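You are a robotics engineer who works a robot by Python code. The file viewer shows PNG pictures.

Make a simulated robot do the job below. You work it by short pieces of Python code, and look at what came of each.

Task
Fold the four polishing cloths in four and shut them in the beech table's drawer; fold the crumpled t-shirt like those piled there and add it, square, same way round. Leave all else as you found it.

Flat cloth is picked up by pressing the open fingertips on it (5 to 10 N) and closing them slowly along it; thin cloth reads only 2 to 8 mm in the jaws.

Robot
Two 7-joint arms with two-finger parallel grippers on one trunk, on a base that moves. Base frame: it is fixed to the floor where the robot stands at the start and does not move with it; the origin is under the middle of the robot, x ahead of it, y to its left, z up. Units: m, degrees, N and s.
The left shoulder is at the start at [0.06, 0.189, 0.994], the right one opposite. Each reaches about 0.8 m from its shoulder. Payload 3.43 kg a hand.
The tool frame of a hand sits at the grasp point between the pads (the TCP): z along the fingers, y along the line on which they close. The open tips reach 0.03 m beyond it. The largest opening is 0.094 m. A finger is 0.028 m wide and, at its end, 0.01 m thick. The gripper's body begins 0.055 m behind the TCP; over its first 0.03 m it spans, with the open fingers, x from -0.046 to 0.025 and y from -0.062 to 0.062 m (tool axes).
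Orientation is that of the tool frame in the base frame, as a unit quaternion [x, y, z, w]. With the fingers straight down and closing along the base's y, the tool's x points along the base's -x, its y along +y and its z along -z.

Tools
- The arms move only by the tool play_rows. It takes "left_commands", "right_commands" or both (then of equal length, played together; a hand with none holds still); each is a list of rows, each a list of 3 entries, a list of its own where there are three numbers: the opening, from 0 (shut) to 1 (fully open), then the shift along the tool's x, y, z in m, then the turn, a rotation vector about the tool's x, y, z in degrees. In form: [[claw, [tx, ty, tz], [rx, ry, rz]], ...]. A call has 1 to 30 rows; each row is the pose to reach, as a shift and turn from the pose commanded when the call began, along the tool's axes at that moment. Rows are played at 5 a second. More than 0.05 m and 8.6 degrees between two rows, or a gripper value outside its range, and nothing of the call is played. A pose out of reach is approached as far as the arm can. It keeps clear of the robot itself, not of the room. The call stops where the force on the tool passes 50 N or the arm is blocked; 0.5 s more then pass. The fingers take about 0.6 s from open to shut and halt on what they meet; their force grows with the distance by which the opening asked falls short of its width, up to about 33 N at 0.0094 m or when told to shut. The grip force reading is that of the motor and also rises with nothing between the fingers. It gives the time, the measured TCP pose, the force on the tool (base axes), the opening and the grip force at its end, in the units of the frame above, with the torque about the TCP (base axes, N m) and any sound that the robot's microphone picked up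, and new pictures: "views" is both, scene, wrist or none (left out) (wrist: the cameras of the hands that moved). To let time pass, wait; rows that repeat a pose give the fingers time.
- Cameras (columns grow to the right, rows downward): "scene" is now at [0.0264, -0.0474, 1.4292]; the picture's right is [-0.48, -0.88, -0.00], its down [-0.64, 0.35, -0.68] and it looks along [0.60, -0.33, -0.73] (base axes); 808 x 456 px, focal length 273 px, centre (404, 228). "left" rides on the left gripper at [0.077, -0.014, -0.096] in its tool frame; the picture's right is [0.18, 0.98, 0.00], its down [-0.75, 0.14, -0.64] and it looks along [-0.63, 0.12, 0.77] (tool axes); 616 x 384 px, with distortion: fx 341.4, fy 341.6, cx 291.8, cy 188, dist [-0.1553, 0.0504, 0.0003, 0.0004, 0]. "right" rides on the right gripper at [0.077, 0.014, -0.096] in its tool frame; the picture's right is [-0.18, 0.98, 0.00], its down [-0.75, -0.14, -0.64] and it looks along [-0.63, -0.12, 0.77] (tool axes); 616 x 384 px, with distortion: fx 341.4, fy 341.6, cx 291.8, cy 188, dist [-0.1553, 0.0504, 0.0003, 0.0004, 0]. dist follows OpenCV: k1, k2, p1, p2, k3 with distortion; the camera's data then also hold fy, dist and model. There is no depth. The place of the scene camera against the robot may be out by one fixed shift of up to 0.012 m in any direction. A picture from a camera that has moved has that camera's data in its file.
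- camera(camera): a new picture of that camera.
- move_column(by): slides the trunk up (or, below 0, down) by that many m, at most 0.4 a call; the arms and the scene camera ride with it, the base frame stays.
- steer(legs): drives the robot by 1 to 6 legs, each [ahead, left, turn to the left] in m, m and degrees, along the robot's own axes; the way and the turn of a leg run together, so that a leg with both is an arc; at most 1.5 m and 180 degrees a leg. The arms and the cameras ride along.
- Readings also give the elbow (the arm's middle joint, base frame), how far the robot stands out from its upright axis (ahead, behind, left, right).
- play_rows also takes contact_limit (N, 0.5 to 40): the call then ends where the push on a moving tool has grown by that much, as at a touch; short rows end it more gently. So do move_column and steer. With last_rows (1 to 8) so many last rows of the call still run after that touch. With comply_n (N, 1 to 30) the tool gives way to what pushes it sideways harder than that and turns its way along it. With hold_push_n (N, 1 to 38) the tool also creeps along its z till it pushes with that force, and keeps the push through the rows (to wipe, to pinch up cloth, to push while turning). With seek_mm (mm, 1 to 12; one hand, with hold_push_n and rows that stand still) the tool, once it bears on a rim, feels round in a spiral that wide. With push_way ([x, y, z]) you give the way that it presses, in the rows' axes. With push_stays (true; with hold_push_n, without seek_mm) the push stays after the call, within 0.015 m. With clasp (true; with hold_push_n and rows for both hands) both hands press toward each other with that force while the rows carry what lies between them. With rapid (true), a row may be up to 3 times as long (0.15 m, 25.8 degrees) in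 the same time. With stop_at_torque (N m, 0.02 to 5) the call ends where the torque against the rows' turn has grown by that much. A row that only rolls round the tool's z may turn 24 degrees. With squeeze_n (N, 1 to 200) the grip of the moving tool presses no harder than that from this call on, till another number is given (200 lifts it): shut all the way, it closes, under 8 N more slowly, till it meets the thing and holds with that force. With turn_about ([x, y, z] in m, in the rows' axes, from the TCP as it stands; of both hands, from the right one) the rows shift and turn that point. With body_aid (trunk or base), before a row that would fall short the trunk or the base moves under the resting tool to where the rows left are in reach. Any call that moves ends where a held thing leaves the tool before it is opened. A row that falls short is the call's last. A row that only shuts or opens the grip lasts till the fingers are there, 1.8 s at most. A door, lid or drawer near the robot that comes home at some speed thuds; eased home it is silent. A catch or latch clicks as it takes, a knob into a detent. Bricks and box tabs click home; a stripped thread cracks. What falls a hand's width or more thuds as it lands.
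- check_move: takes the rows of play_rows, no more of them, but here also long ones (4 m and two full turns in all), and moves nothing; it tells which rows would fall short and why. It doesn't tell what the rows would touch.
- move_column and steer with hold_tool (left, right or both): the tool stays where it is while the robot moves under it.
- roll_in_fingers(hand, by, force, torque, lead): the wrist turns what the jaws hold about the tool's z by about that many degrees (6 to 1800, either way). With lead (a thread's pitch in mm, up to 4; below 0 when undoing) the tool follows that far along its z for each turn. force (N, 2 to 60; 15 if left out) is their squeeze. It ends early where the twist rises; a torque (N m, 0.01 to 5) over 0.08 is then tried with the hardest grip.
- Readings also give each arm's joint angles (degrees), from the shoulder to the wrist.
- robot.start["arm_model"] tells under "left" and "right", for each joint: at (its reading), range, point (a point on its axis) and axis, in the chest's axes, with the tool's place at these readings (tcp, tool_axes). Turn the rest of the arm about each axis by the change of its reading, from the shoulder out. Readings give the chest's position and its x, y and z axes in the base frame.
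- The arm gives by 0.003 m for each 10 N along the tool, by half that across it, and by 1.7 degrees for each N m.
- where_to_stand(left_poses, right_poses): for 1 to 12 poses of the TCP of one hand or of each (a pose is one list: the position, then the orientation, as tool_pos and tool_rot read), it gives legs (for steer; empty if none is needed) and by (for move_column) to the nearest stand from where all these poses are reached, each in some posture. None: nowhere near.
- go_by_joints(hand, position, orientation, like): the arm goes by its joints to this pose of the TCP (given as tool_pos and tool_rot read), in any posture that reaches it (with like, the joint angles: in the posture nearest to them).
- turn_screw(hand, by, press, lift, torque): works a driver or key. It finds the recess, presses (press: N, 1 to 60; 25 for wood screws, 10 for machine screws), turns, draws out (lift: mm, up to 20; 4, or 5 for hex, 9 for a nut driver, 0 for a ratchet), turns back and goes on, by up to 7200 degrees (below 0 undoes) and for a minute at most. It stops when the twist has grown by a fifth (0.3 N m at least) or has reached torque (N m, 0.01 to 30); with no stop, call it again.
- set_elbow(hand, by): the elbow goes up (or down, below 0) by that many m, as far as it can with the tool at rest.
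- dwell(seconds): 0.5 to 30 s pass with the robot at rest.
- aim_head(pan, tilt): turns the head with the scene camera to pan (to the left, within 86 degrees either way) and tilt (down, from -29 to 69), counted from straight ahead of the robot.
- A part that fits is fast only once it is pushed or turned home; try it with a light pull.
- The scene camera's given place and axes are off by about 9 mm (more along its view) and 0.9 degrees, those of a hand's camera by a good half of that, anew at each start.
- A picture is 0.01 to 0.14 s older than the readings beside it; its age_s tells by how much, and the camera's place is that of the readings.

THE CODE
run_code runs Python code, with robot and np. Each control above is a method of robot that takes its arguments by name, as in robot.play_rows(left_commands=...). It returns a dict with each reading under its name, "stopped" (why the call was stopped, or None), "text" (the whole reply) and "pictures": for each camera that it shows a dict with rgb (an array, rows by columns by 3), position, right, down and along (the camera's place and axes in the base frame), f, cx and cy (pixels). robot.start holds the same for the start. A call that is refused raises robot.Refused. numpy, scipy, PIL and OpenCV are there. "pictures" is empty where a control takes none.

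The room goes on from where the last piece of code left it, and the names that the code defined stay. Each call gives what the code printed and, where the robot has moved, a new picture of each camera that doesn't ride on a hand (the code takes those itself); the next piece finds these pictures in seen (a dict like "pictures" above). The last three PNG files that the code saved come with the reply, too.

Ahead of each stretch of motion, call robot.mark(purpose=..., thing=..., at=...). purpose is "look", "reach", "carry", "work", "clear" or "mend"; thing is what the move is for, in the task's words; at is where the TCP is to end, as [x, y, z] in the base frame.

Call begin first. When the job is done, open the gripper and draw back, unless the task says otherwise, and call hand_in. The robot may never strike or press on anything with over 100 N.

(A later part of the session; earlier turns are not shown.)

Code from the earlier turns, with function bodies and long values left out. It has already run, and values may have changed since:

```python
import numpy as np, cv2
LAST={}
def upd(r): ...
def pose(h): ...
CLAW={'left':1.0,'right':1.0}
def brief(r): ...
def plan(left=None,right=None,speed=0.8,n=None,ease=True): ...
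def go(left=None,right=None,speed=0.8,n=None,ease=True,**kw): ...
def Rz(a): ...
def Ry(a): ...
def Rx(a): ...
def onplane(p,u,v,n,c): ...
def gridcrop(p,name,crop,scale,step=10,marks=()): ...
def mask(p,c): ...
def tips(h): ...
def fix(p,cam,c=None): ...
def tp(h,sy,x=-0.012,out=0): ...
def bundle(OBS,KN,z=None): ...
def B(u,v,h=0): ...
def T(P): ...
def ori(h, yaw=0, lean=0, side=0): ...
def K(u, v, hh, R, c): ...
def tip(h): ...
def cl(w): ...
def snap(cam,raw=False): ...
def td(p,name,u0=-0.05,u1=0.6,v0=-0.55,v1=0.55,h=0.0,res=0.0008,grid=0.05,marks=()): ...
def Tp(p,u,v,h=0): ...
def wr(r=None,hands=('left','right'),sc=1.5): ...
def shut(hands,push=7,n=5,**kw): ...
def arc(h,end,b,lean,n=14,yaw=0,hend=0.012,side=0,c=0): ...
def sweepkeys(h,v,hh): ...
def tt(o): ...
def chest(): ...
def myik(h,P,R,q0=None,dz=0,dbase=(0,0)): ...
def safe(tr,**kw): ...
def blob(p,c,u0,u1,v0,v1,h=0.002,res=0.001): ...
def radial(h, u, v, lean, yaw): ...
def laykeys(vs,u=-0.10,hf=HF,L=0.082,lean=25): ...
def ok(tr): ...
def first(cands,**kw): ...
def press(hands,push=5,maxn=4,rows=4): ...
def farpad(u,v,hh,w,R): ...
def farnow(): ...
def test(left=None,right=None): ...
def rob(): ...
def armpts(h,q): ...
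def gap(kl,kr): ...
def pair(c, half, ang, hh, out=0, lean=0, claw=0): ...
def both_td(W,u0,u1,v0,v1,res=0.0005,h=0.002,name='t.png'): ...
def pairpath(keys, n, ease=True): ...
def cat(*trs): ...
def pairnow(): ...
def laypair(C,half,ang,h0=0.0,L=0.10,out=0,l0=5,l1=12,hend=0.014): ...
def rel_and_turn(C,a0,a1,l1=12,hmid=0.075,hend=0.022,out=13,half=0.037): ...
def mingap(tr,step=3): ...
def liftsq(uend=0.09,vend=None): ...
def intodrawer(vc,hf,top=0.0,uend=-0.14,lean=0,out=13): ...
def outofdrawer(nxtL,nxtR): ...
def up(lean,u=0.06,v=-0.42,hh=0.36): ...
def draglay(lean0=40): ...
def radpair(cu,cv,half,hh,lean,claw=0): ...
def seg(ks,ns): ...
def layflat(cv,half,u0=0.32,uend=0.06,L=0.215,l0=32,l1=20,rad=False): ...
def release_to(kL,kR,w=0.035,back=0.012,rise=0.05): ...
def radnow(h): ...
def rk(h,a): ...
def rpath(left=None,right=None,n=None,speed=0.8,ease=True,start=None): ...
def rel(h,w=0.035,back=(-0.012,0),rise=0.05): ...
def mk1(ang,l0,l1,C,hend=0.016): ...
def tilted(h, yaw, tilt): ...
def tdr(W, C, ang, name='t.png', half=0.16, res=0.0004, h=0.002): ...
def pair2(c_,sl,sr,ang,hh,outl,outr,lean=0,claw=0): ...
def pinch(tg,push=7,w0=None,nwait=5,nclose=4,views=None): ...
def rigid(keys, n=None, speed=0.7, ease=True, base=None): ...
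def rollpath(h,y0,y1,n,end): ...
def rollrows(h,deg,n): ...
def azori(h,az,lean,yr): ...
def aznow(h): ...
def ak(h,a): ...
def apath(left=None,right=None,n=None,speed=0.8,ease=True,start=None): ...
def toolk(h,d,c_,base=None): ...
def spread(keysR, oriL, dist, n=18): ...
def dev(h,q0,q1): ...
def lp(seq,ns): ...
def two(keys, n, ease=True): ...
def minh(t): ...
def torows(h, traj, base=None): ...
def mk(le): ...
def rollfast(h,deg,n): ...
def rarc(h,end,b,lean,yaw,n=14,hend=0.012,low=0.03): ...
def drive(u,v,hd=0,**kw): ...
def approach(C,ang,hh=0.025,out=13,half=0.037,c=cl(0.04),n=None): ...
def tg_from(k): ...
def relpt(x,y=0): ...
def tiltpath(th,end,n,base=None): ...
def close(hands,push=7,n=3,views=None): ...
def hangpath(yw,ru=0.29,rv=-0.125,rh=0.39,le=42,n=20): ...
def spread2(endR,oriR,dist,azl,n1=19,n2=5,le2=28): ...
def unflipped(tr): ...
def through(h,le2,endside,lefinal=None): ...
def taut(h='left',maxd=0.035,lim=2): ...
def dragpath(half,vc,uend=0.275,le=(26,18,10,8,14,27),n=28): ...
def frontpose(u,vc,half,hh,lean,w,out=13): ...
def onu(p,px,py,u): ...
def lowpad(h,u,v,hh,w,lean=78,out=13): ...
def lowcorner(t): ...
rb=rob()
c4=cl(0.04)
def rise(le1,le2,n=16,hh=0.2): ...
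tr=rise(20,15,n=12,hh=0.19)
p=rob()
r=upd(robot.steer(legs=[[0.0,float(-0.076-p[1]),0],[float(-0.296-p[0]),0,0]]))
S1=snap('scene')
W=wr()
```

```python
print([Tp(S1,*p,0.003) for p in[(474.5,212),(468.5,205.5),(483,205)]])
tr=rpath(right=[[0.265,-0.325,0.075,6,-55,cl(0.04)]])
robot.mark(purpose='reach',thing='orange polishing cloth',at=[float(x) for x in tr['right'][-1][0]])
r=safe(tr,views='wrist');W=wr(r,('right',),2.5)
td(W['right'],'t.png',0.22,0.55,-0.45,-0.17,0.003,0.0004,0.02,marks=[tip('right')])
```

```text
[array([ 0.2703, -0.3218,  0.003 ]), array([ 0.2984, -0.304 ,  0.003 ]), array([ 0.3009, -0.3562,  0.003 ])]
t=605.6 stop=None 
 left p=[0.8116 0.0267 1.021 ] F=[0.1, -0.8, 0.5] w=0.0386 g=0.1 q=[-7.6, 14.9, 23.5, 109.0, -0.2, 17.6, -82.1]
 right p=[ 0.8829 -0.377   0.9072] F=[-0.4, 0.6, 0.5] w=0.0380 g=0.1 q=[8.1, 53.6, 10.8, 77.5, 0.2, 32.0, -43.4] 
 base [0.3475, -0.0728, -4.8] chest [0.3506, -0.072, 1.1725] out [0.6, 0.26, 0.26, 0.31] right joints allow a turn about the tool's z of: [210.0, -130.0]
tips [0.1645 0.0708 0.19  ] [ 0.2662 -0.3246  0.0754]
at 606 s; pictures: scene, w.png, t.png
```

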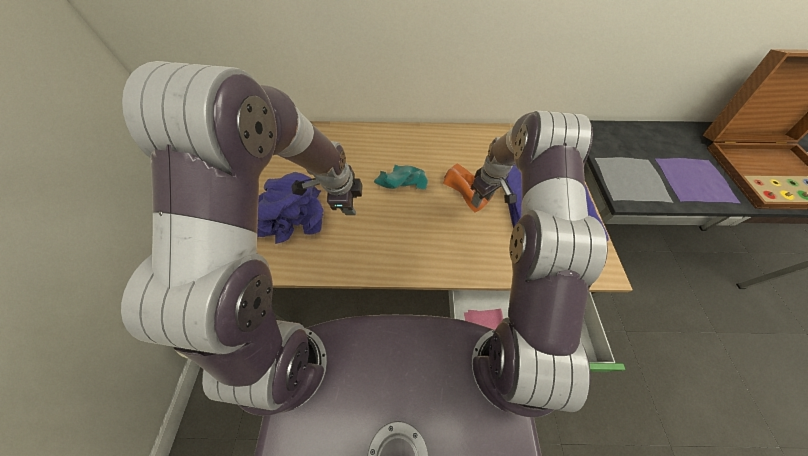

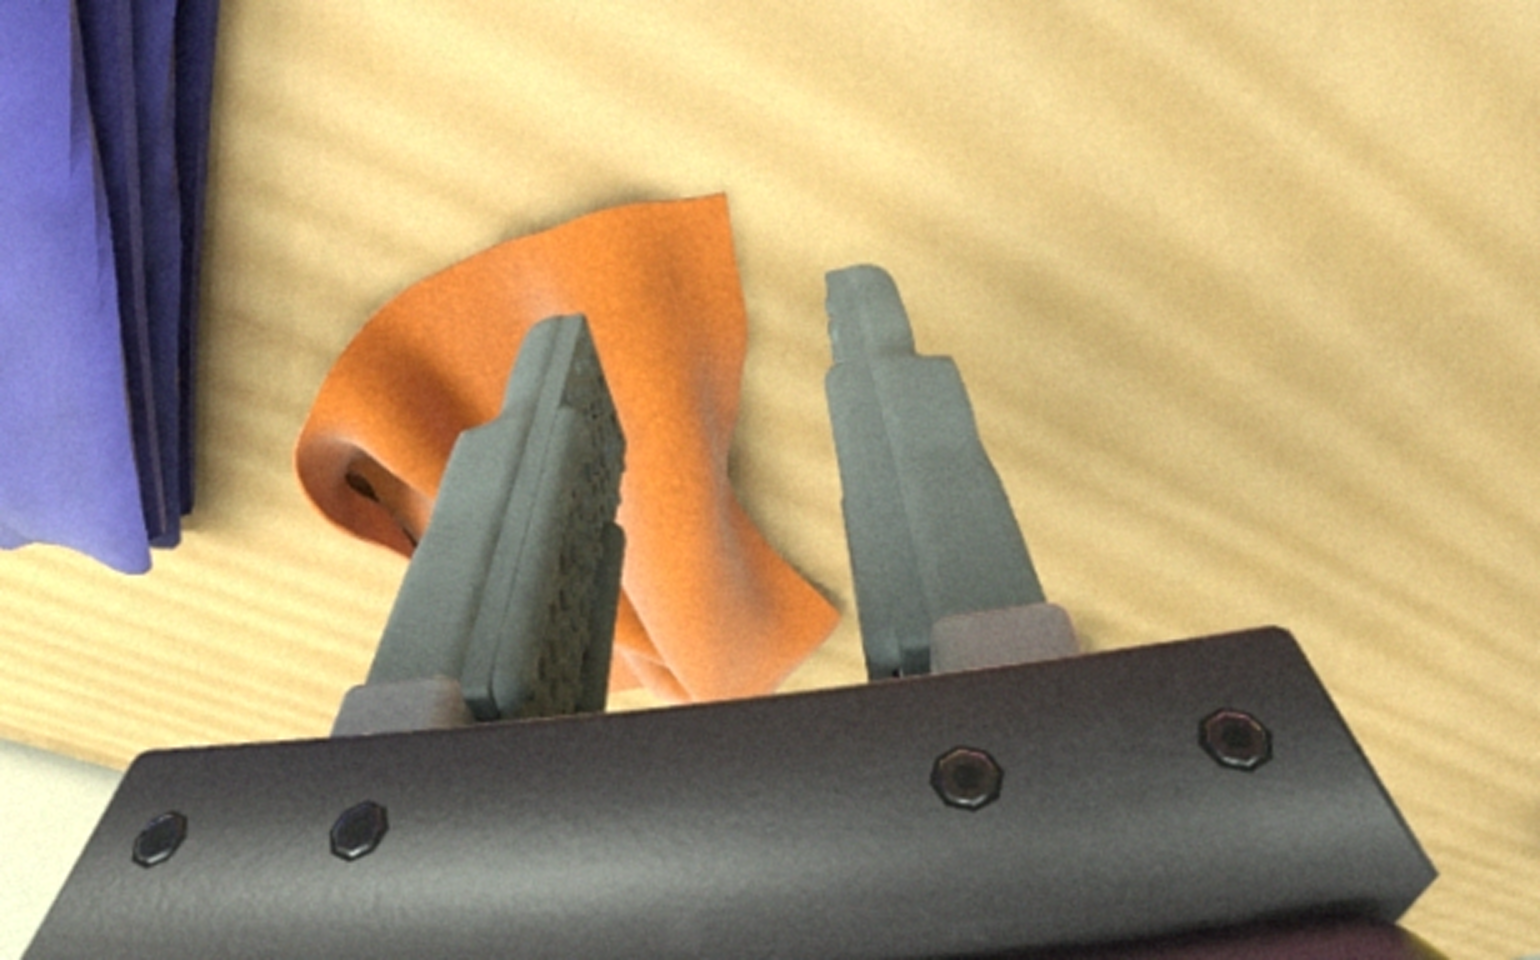

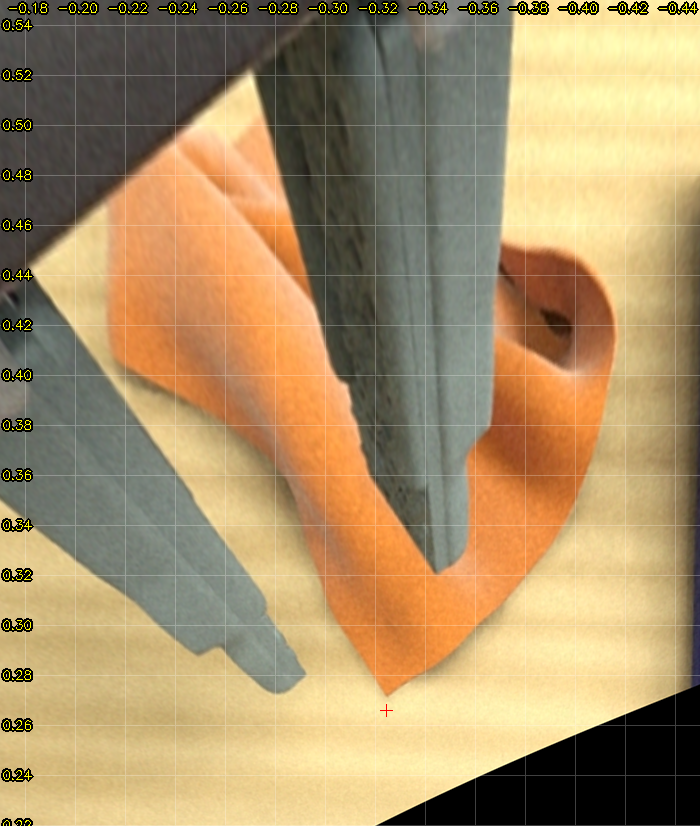

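```python
R=ori('right',-56,0)
k=K(0.2915,-0.3315,0.012,R,cl(0.04))
robot.mark(purpose='reach',thing='orange polishing cloth',at=[float(x) for x in k[0]-[0,0,0.012]])
tr=plan(right=[k],n=5)
r=safe(tr)
r=pinch({'right':(0.2915,-0.3315,0.003,R)},push=6,nwait=1,nclose=3,views='wrist');W=wr(r,('right',),2)
```

```text
t=607.1 stop=None 
 left p=[0.8115 0.0267 1.021 ] F=[0.1, -0.7, 0.6] w=0.0386 g=0.0 q=[-7.6, 14.8, 23.5, 109.1, -0.2, 17.5, -82.0]
 right p=[ 0.9105 -0.3868  0.8436] F=[-0.1, 0.6, 0.5] w=0.0380 g=0.1 q=[8.4, 73.6, 4.5, 56.8, -0.3, 45.2, -41.6] 
 base [0.3475, -0.0728, -4.8] chest [0.3509, -0.072, 1.1725] out [0.64, 0.26, 0.26, 0.32] right joints allow a turn about the tool's z of: [210.0, -130.0]
tips [0.1644 0.0708 0.19  ] [ 0.2913 -0.3316  0.0116]
pressed {'right': (array([ 0.2916, -0.3311,  0.0006]), [-0.8, 1.0, 4.9])}
t=614.0 stop=None 
 left p=[0.8114 0.0271 1.0211] F=[0.0, -0.6, 0.4] w=0.0386 g=0.0 q=[-7.6, 14.9, 23.5, 109.0, -0.1, 17.6, -82.1]
 right p=[ 0.911  -0.3869  0.8325] F=[0.3, 1.1, 5.3] w=0.0030 g=4.6 q=[8.6, 75.2, 4.7, 55.5, 0.2, 44.2, -42.5] 
 base [0.3475, -0.0728, -4.8] chest [0.3502, -0.0717, 1.1726] out [0.64, 0.26, 0.26, 0.32] right joints allow a turn about the tool's z of: [210.0, -130.0]
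at 614 s; pictures: scene, w.png
```

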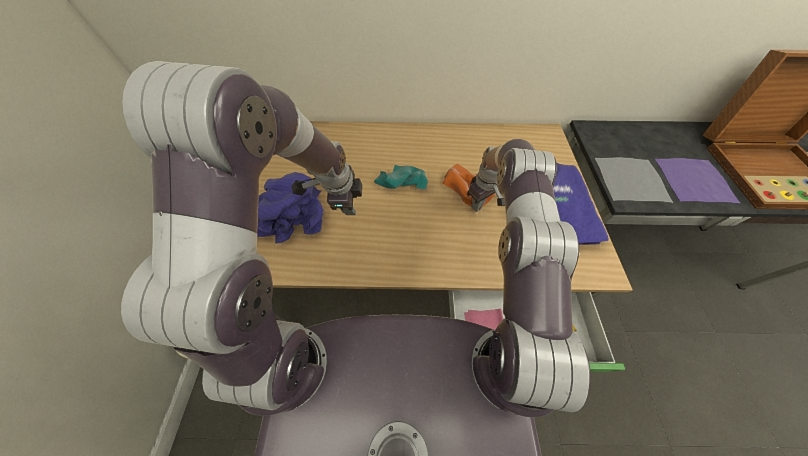

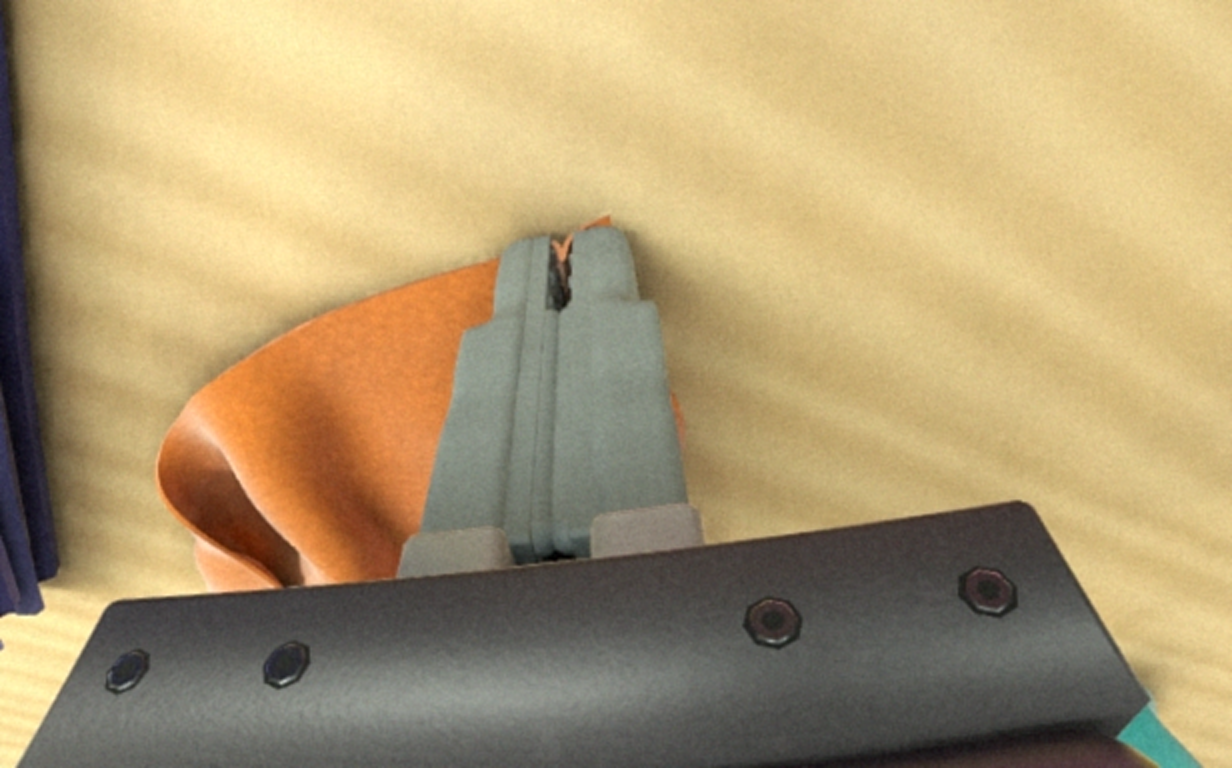

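```python
def regrip(h):
    r=upd(robot.play_rows(**{h+'_commands':[[cl(0.0075),[0.0003,0,0],[0,0,0]],[0,[0.0006,0,0],[0,0,0]],[0,[0.0006,0,0],[0,0,0]],[0,[0.0006,0,0],[0,0,0]]]}));CLAW[h]=0;brief(r);return r
r=regrip('right')
ims=[snap('scene') for _ in range(4)];S1=dict(ims[0]);S1['rgb']=np.mean([i['rgb'] for i in ims],0).astype(np.uint8)
gridcrop(S1,'s.png',(430,150,510,220),14)
```

```text
t=616.0 stop=None 
 left p=[0.8113 0.0271 1.0211] F=[-0.2, -0.7, 0.5] w=0.0386 g=0.0 q=[-7.6, 15.0, 23.5, 109.0, -0.1, 17.6, -82.1]
 right p=[ 0.9109 -0.387   0.8325] F=[0.3, 1.0, 7.0] w=0.0023 g=32.7 q=[8.6, 75.3, 4.7, 55.4, 0.2, 44.3, -42.5] 
 base [0.3475, -0.0728, -4.8] chest [0.35, -0.0716, 1.1727] out [0.64, 0.26, 0.26, 0.32] right joints allow a turn about the tool's z of: [210.0, -130.0]
at 616 s; pictures: scene, s.png
```

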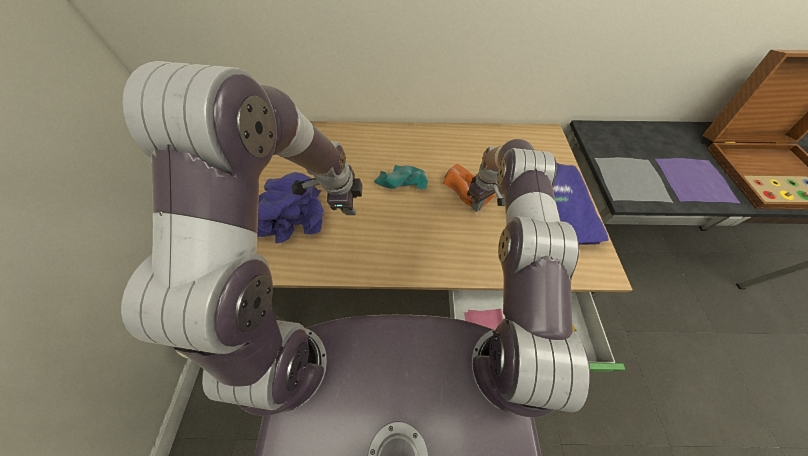

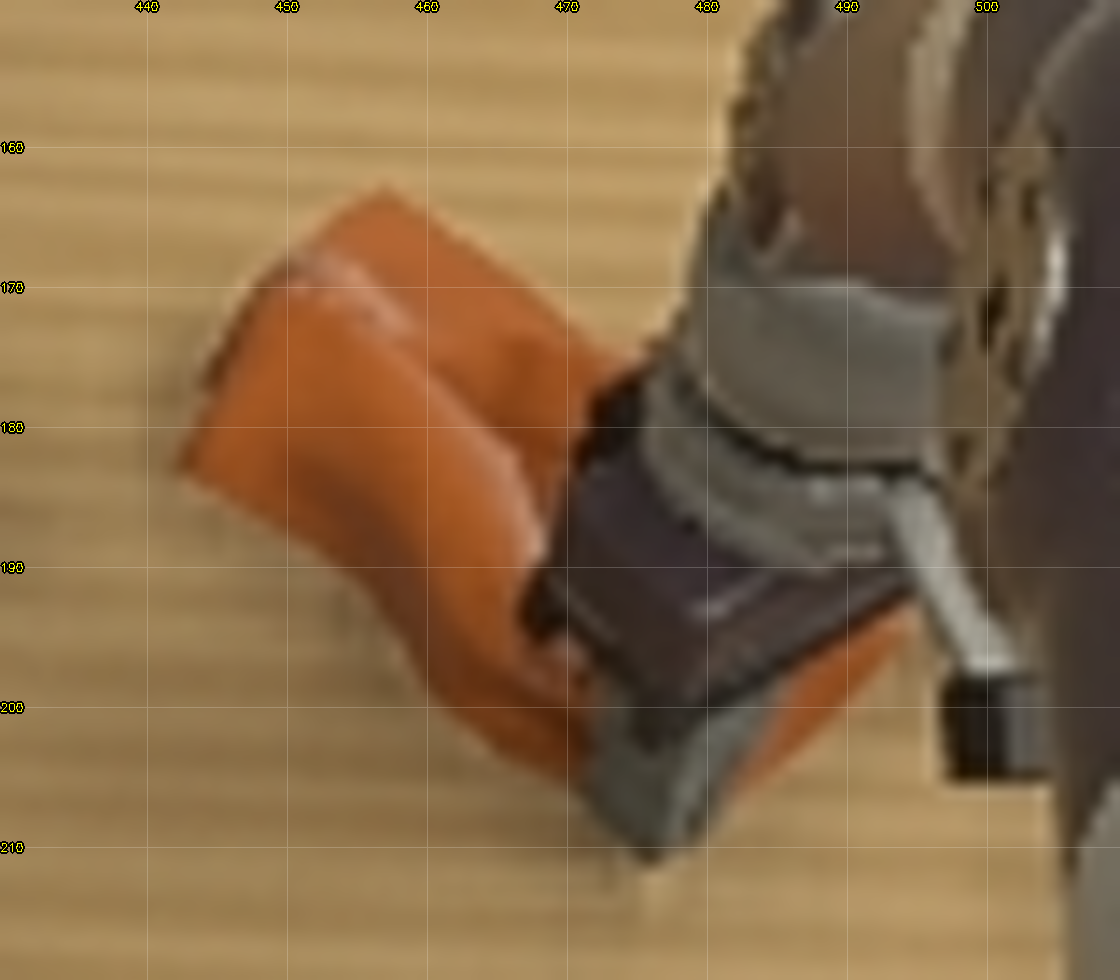

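```python
tr=rpath(right=[[0.27,-0.31,0.03,0,-54,0],[0.19,-0.20,0.035,0,-42,0],[0.13,-0.175,0.03,0,-30,0],[0.07,-0.19,0.025,0,-25,0]],
         left=[[0.2,0.03,0.15,12,-20,cl(0.04)],[0.22,-0.06,0.10,8,-45,cl(0.04)]],n=16)
print(mingap(tr))
robot.mark(purpose='carry',thing='orange polishing cloth',at=[float(x) for x in tr['right'][-1][0]])
r=safe(tr,views='wrist');W=wr(r);S1=snap('scene');W['scene']=S1
both_td(W,0.02,0.40,-0.34,-0.02,res=0.0006,h=0.003)
```

```text
0.079
t=619.7 stop=None 
 left p=[ 0.8591 -0.1087  0.9315] F=[0.2, -0.8, 0.6] w=0.0386 g=0.1 q=[-22.1, 43.8, 18.4, 80.8, 0.0, 28.7, -113.0]
 right p=[ 0.6999 -0.2281  0.8548] F=[-0.3, 0.7, 0.8] w=0.0023 g=32.7 q=[-11.6, 36.5, 31.4, 108.2, 2.8, 3.8, -56.2] 
 base [0.3475, -0.0728, -4.8] chest [0.3503, -0.072, 1.1726] out [0.56, 0.26, 0.27, 0.27] left joints allow a turn about the tool's z of: [60.0, -280.0] right joints allow a turn about the tool's z of: [360.0, -120.0]
tips [ 0.2199 -0.0606  0.0998] [ 0.0678 -0.1917  0.0228]
at 620 s; pictures: scene, w.png, t.png
```

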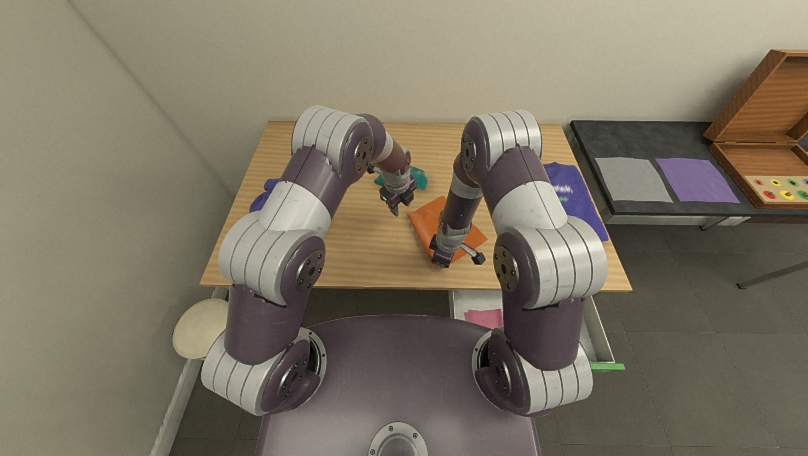

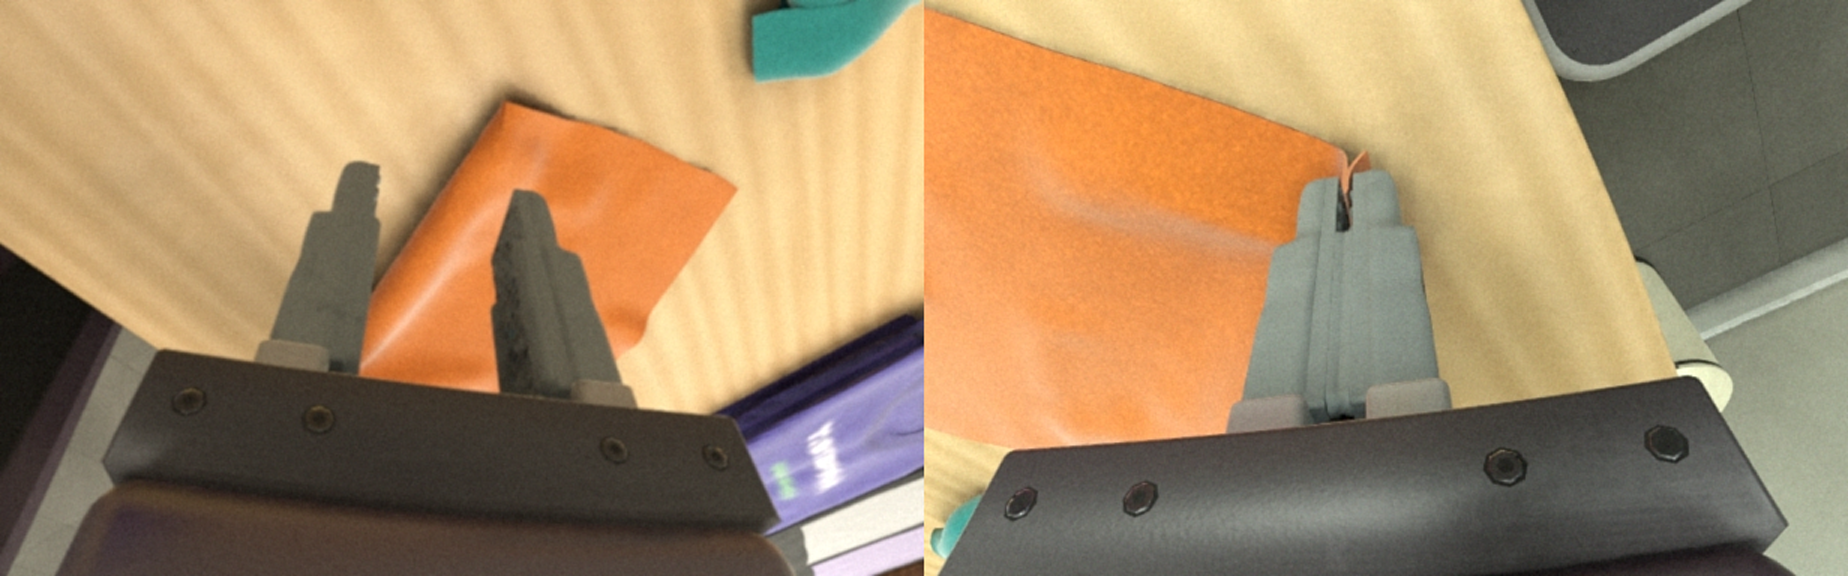

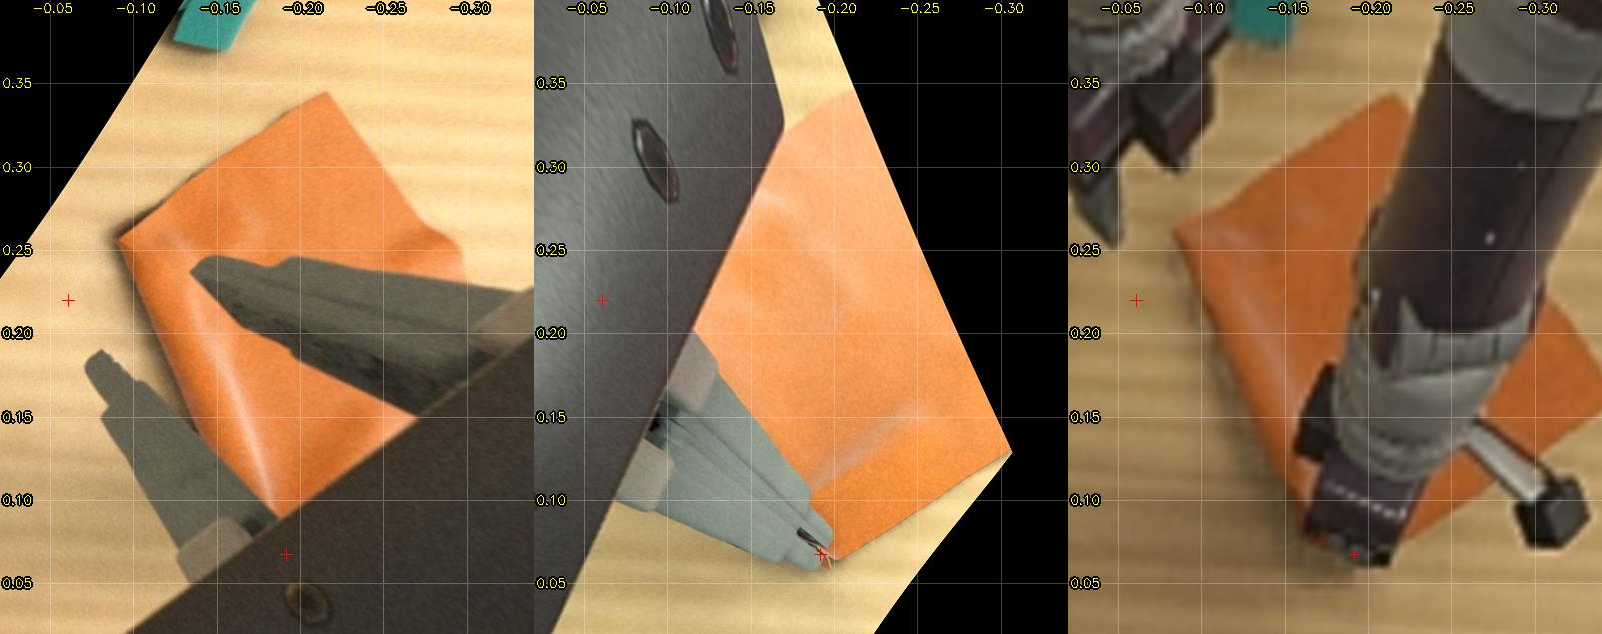

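```python
for (u,v) in [(0.30,-0.2),(0.27,-0.2),(0.25,-0.2),(0.23,-0.195),(0.21,-0.19)]:
    k=K(u,v,0.0,ori('left',-50,0),0.4)
    print((u,v),myik('left',k[0],k[1]),ok(plan(left=[k],n=8))[1][:90])
for (u,v) in [(-0.02,-0.17),(-0.045,-0.175),(-0.07,-0.17)]:
    tr=rpath(right=[[u,v,0.02,0,-30,0]]);print((u,v),myik('right',*tr['right'][-1][:2]),ok(tr)[1][:200])
for (u,v) in [(0.05,-0.32),(0.08,-0.32)]:
    k=K(u,v,0.0,ori('right',-50,0),0.4);print((u,v),myik('right',k[0],k[1]))
print(LAST['right_joint angles'])
```

```text
(0.3, -0.2) (array([ -31.,   98.,  -12.,   32.,   -0.,   55., -109.]), np.float64(0.022), np.float64(8.0)) left hand would fall short: row 6, 7, 8 (row 6: joint 6 at its end (1 is at the shoulder);
(0.27, -0.2) (array([ -33.,   95.,  -12.,   37.,   -0.,   55., -107.]), np.float64(0.0118), np.float64(4.8)) left hand would fall short: row 7, 8 (row 7: joint 6 at its end (1 is at the shoulder); sh
(0.25, -0.2) (array([ -34.,   94.,  -12.,   41.,   -0.,   55., -106.]), np.float64(0.0061), np.float64(2.7)) left hand would fall short: row 7, 8 (row 7: joint 6 at its end (1 is at the shoulder); sh
(0.23, -0.195) (array([ -35.,   92.,  -12.,   45.,   -0.,   55., -106.]), np.float64(0.0004), np.float64(0.2)) every row is in reach
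(0.21, -0.19) (array([ -35.,   79.,    5.,   47.,   -0.,   49., -105.]), np.float64(0.0), np.float64(0.0)) every row is in reach
(-0.02, -0.17) (array([-21.,  31.,  39., 120.,  -0., -10., -38.]), np.float64(0.0), np.float64(0.0)) every row is in reach
(-0.045, -0.175) (array([-23.,  30.,  42., 123.,  -0., -15., -37.]), np.float64(0.0), np.float64(0.0)) every row is in reach
(-0.07, -0.17) (array([-27.,  29.,  45., 125.,   0., -19., -33.]), np.float64(0.0), np.float64(0.0)) every row is in reach
(0.05, -0.32) (array([ 13.,  40.,  33., 109.,  -2.,  -1., -51.]), np.float64(0.0), np.float64(0.0))
(0.08, -0.32) (array([ 12.,  42.,  31., 103.,   1.,   4., -52.]), np.float64(0.0), np.float64(0.0))
[-11.6, 36.5, 31.4, 108.2, 2.8, 3.8, -56.2]
at 620 s; pictures: scene
```

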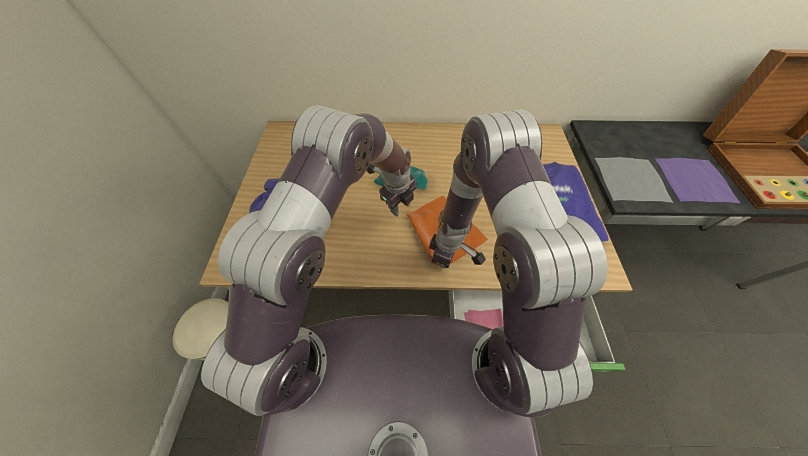

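```python
tr=rpath(right=[[0.02,-0.178,0.02,0,-33,0],[-0.045,-0.168,0.014,0,-40,0]],n=8)
robot.mark(purpose='carry',thing='orange polishing cloth',at=[float(x) for x in tr['right'][-1][0]])
r=safe(tr,views='wrist');W=wr(r);S1=snap('scene');W['scene']=S1
both_td(W,-0.08,0.32,-0.38,-0.02,res=0.0006,h=0.003)
```

```text
t=621.8 stop=None 
 left p=[ 0.8593 -0.108   0.9318] F=[0.0, -0.6, 0.5] w=0.0386 g=0.0 q=[-22.0, 45.2, 15.1, 83.0, 0.0, 28.6, -113.0]
 right p=[ 0.5896 -0.1936  0.846 ] F=[0.0, 0.7, 0.5] w=0.0023 g=33.4 q=[-24.9, 26.9, 47.1, 118.6, 0.7, -12.5, -25.5] 
 base [0.3475, -0.0728, -4.8] chest [0.3501, -0.0714, 1.171] out [0.56, 0.26, 0.27, 0.28] right joints allow a turn about the tool's z of: [360.0, -140.0]
tips [ 0.22   -0.0599  0.1001] [-0.0452 -0.1671  0.014 ]
at 622 s; pictures: scene, w.png, t.png
```

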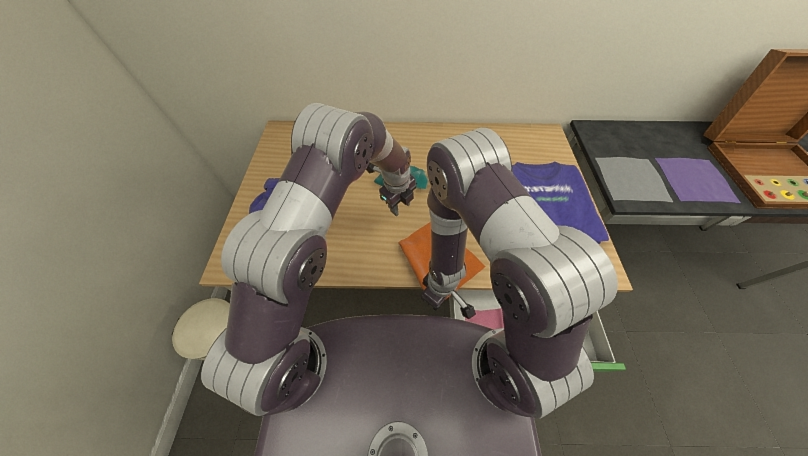

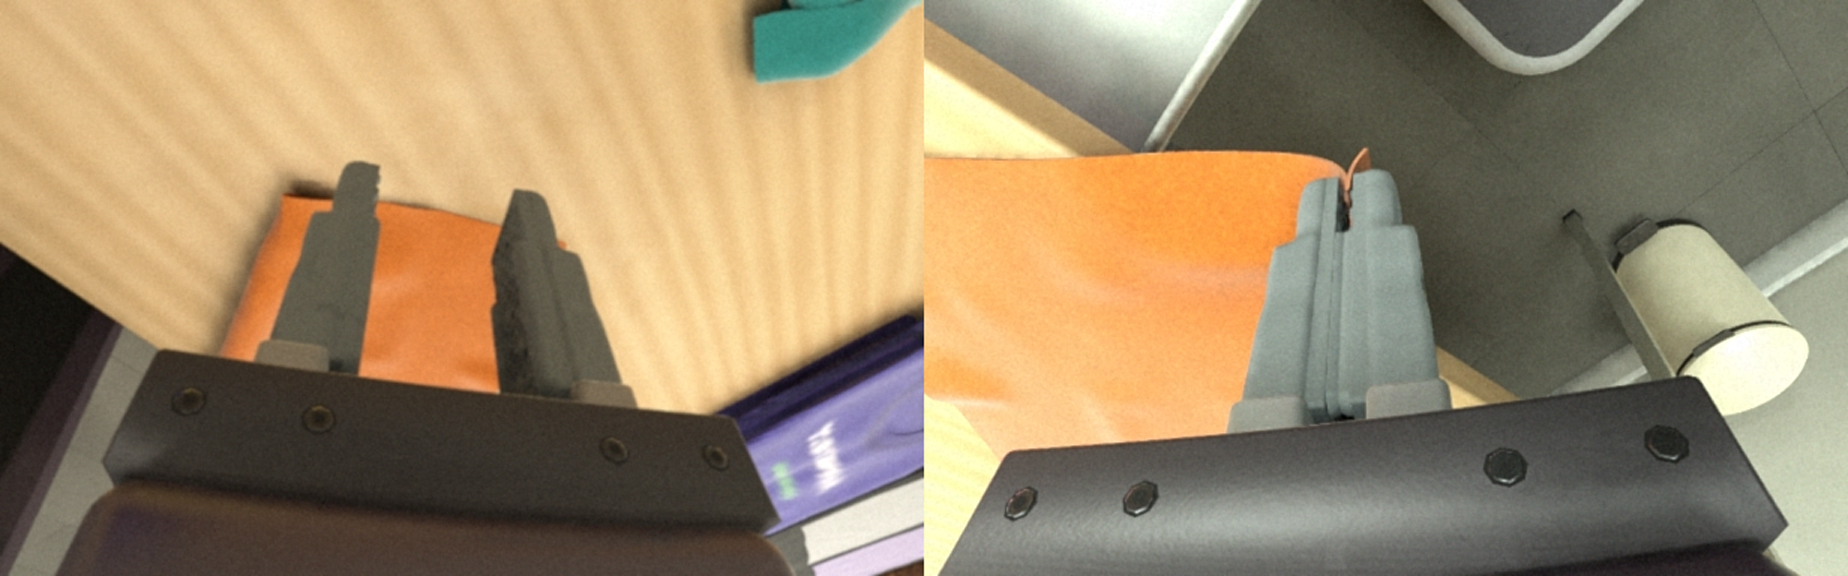

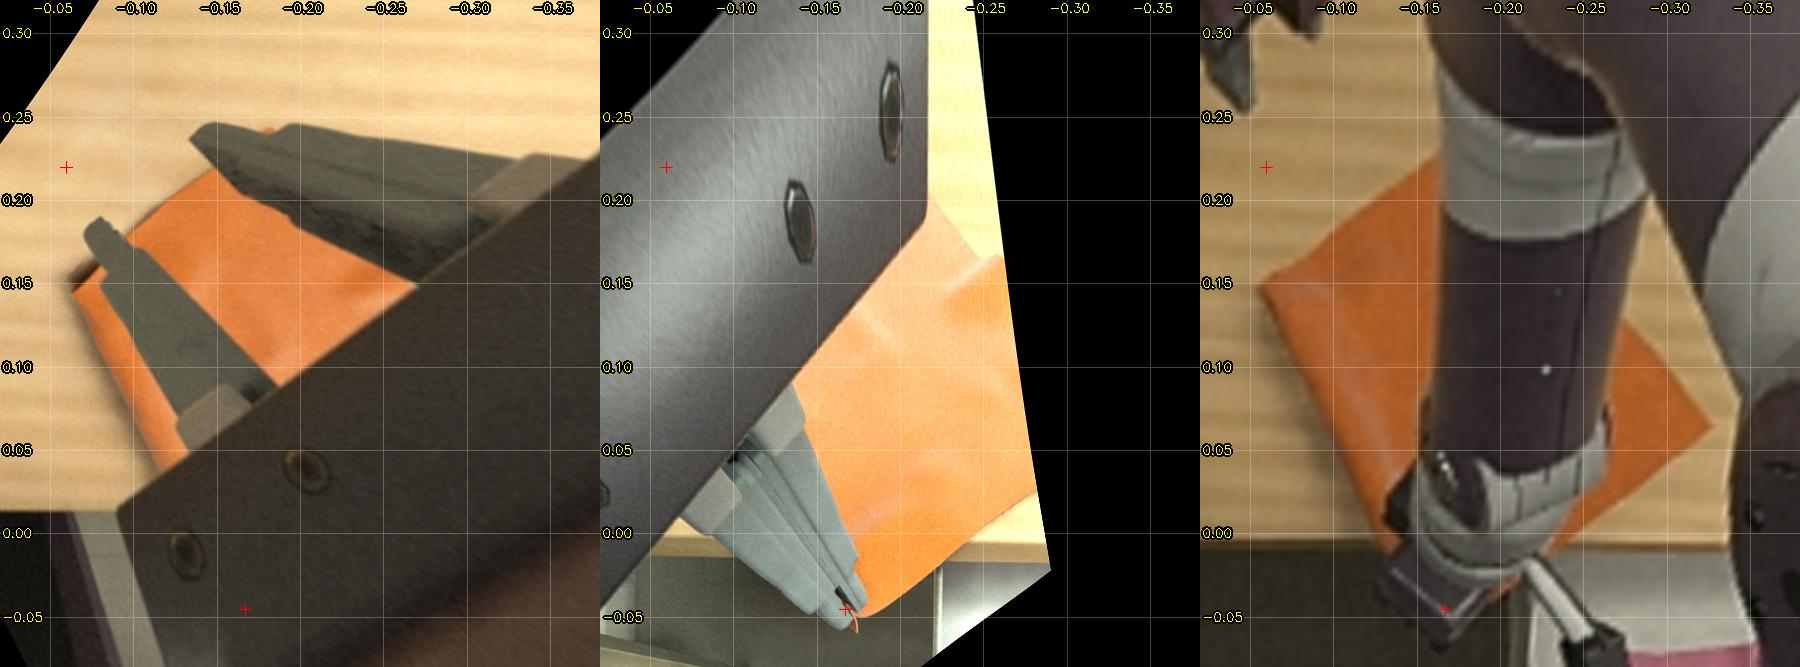

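```python
c4=cl(0.04)
a=radnow('right')
t1=rpath(right=[[a[0]-0.003,a[1],0.018,0,-40,cl(0.028)]],n=3,ease=False)
t1['left']=[(*pose('left'),CLAW['left'])]*3
st={'right':[a[0]-0.003,a[1],0.018,0,-40,cl(0.028)],'left':radnow('left')}
t2=rpath(right=[[-0.04,-0.18,0.05,0,-42,c4],[0.03,-0.27,0.065,0,-48,c4],[0.065,-0.305,0.045,0,-51,c4]],left=[[0.22,-0.12,0.08,4,-49,c4],[0.219,-0.177,0.045,1,-51,c4]],n=10,start=st)
tr=cat({h:t1[h] for h in('left','right')},t2);print(mingap(tr))
robot.mark(purpose='reach',thing='orange polishing cloth',at=[float(x) for x in tr['right'][-1][0]])
r=safe(tr,views='wrist');W=wr(r)
tdr(W,(0.143,-0.242),-51,half=0.16)
```

```text
0.062
t=625.5 stop=None 
 left p=[ 0.8524 -0.226   0.8759] F=[-0.2, -0.5, 0.5] w=0.0386 g=0.1 q=[-33.6, 70.5, 5.5, 54.9, -0.4, 47.8, -107.2]
 right p=[ 0.688  -0.3411  0.8767] F=[-0.1, 0.7, 0.6] w=0.0383 g=0.1 q=[9.6, 31.2, 33.5, 109.3, 0.0, 5.9, -48.4] 
 base [0.3475, -0.0728, -4.8] chest [0.3505, -0.0726, 1.1755] out [0.59, 0.26, 0.28, 0.3] left joints allow a turn about the tool's z of: [60.0, -280.0] right joints allow a turn about the tool's z of: [220.0, -120.0]
tips [ 0.2201 -0.1766  0.0439] [ 0.0658 -0.3054  0.0447]
at 626 s; pictures: scene, w.png, t.png
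```

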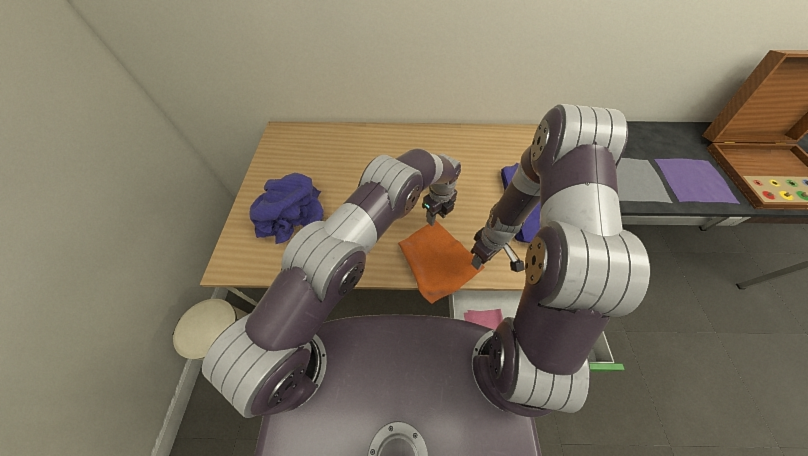

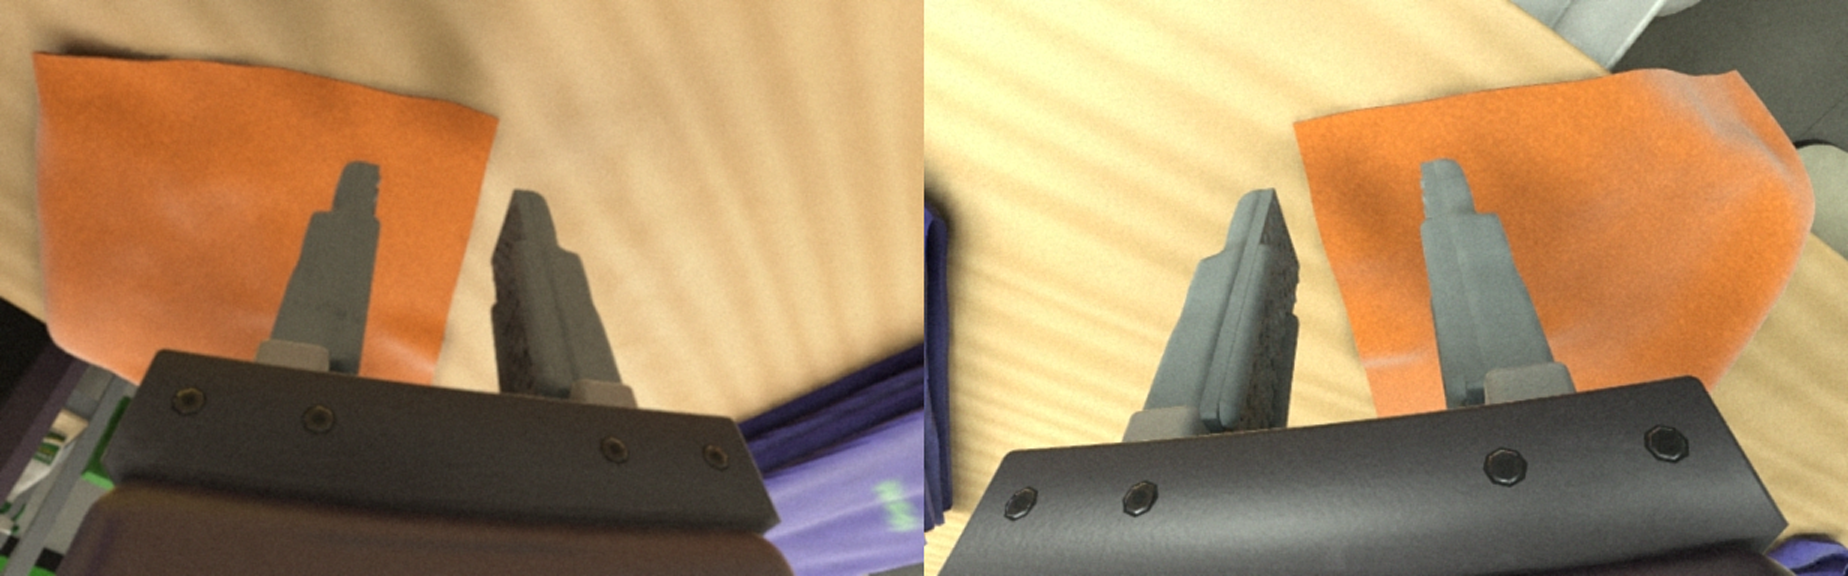

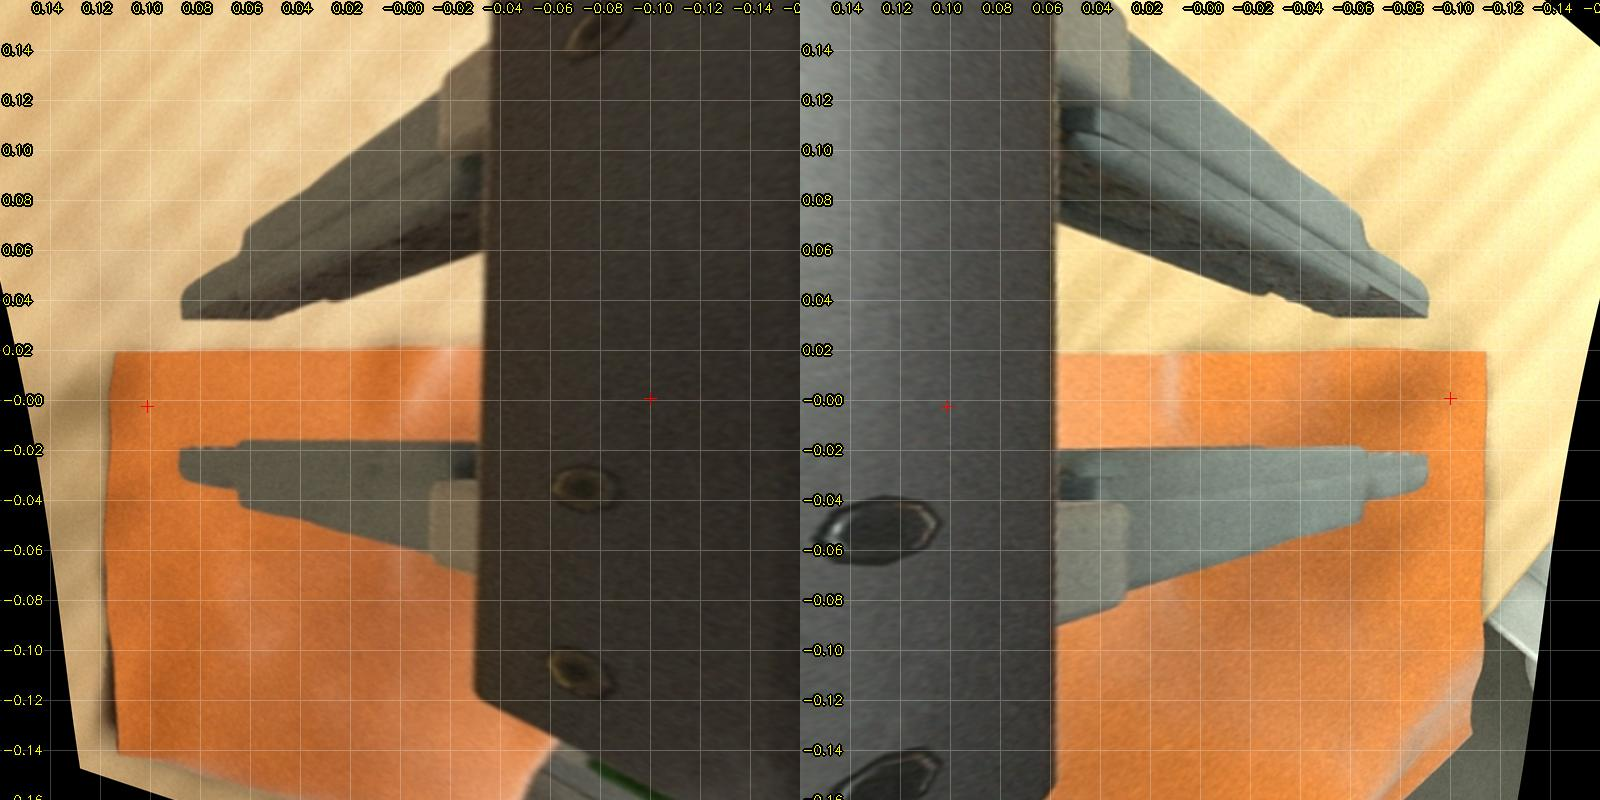

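```python
def loc(C,ang,a,b): return np.array(C)+Rz(ang)[:2,:2]@np.array([a,b])
C=(0.143,-0.242);pl=loc(C,-51,0.003,0.100);pr=loc(C,-51,0.004,-0.101)
RLo,RRo=ori('left',-51),ori('right',-51)
tr=plan(left=[K(*pl,0.01,RLo,c4)],right=[K(*pr,0.01,RRo,c4)],n=4)
robot.mark(purpose='reach',thing='orange polishing cloth',at=[float(x) for x in B(*pr,0.03)])
r=safe(tr)
r=pinch({'left':(*pl,0.002,RLo),'right':(*pr,0.002,RRo)},push=6,nwait=1,nclose=3,views='wrist');W=wr(r)
```

```text
t=626.8 stop=None 
 left p=[ 0.8549 -0.2315  0.8429] F=[-0.1, -1.0, 0.8] w=0.0386 g=0.1 q=[-33.7, 78.9, 3.3, 47.1, 0.2, 50.7, -107.9]
 right p=[ 0.6886 -0.3446  0.8423] F=[-0.3, 0.6, 0.6] w=0.0383 g=0.1 q=[10.2, 37.2, 35.2, 104.9, 0.4, 2.5, -49.3] 
 base [0.3475, -0.0728, -4.8] chest [0.3506, -0.0727, 1.1755] out [0.59, 0.26, 0.28, 0.3] left joints allow a turn about the tool's z of: [60.0, -280.0] right joints allow a turn about the tool's z of: [360.0, -280.0]
tips [ 0.2224 -0.1818  0.0109] [ 0.0667 -0.3088  0.0103]
pressed {'left': (array([ 0.223 , -0.1818,  0.0014]), [-0.9, 0.2, 6.5]), 'right': (array([ 0.0674, -0.3082,  0.0009]), [0.0, 0.5, 3.8])}
t=639.0 stop=None 
 left p=[ 0.8551 -0.2317  0.8337] F=[-1.0, -1.3, 6.6] w=0.0036 g=4.2 q=[-33.8, 80.7, 3.2, 45.5, -0.2, 50.4, -107.2]
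 right p=[ 0.6889 -0.3443  0.8328] F=[-1.0, -0.7, 6.6] w=0.0023 g=32.9 q=[10.2, 38.4, 36.8, 102.6, 3.7, 2.2, -52.8] 
 base [0.3475, -0.0728, -4.8] chest [0.3492, -0.0726, 1.1756] out [0.59, 0.26, 0.28, 0.3] left joints allow a turn about the tool's z of: [60.0, -280.0] right joints allow a turn about the tool's z of: [360.0, -280.0]
at 639 s; pictures: scene, w.png
```

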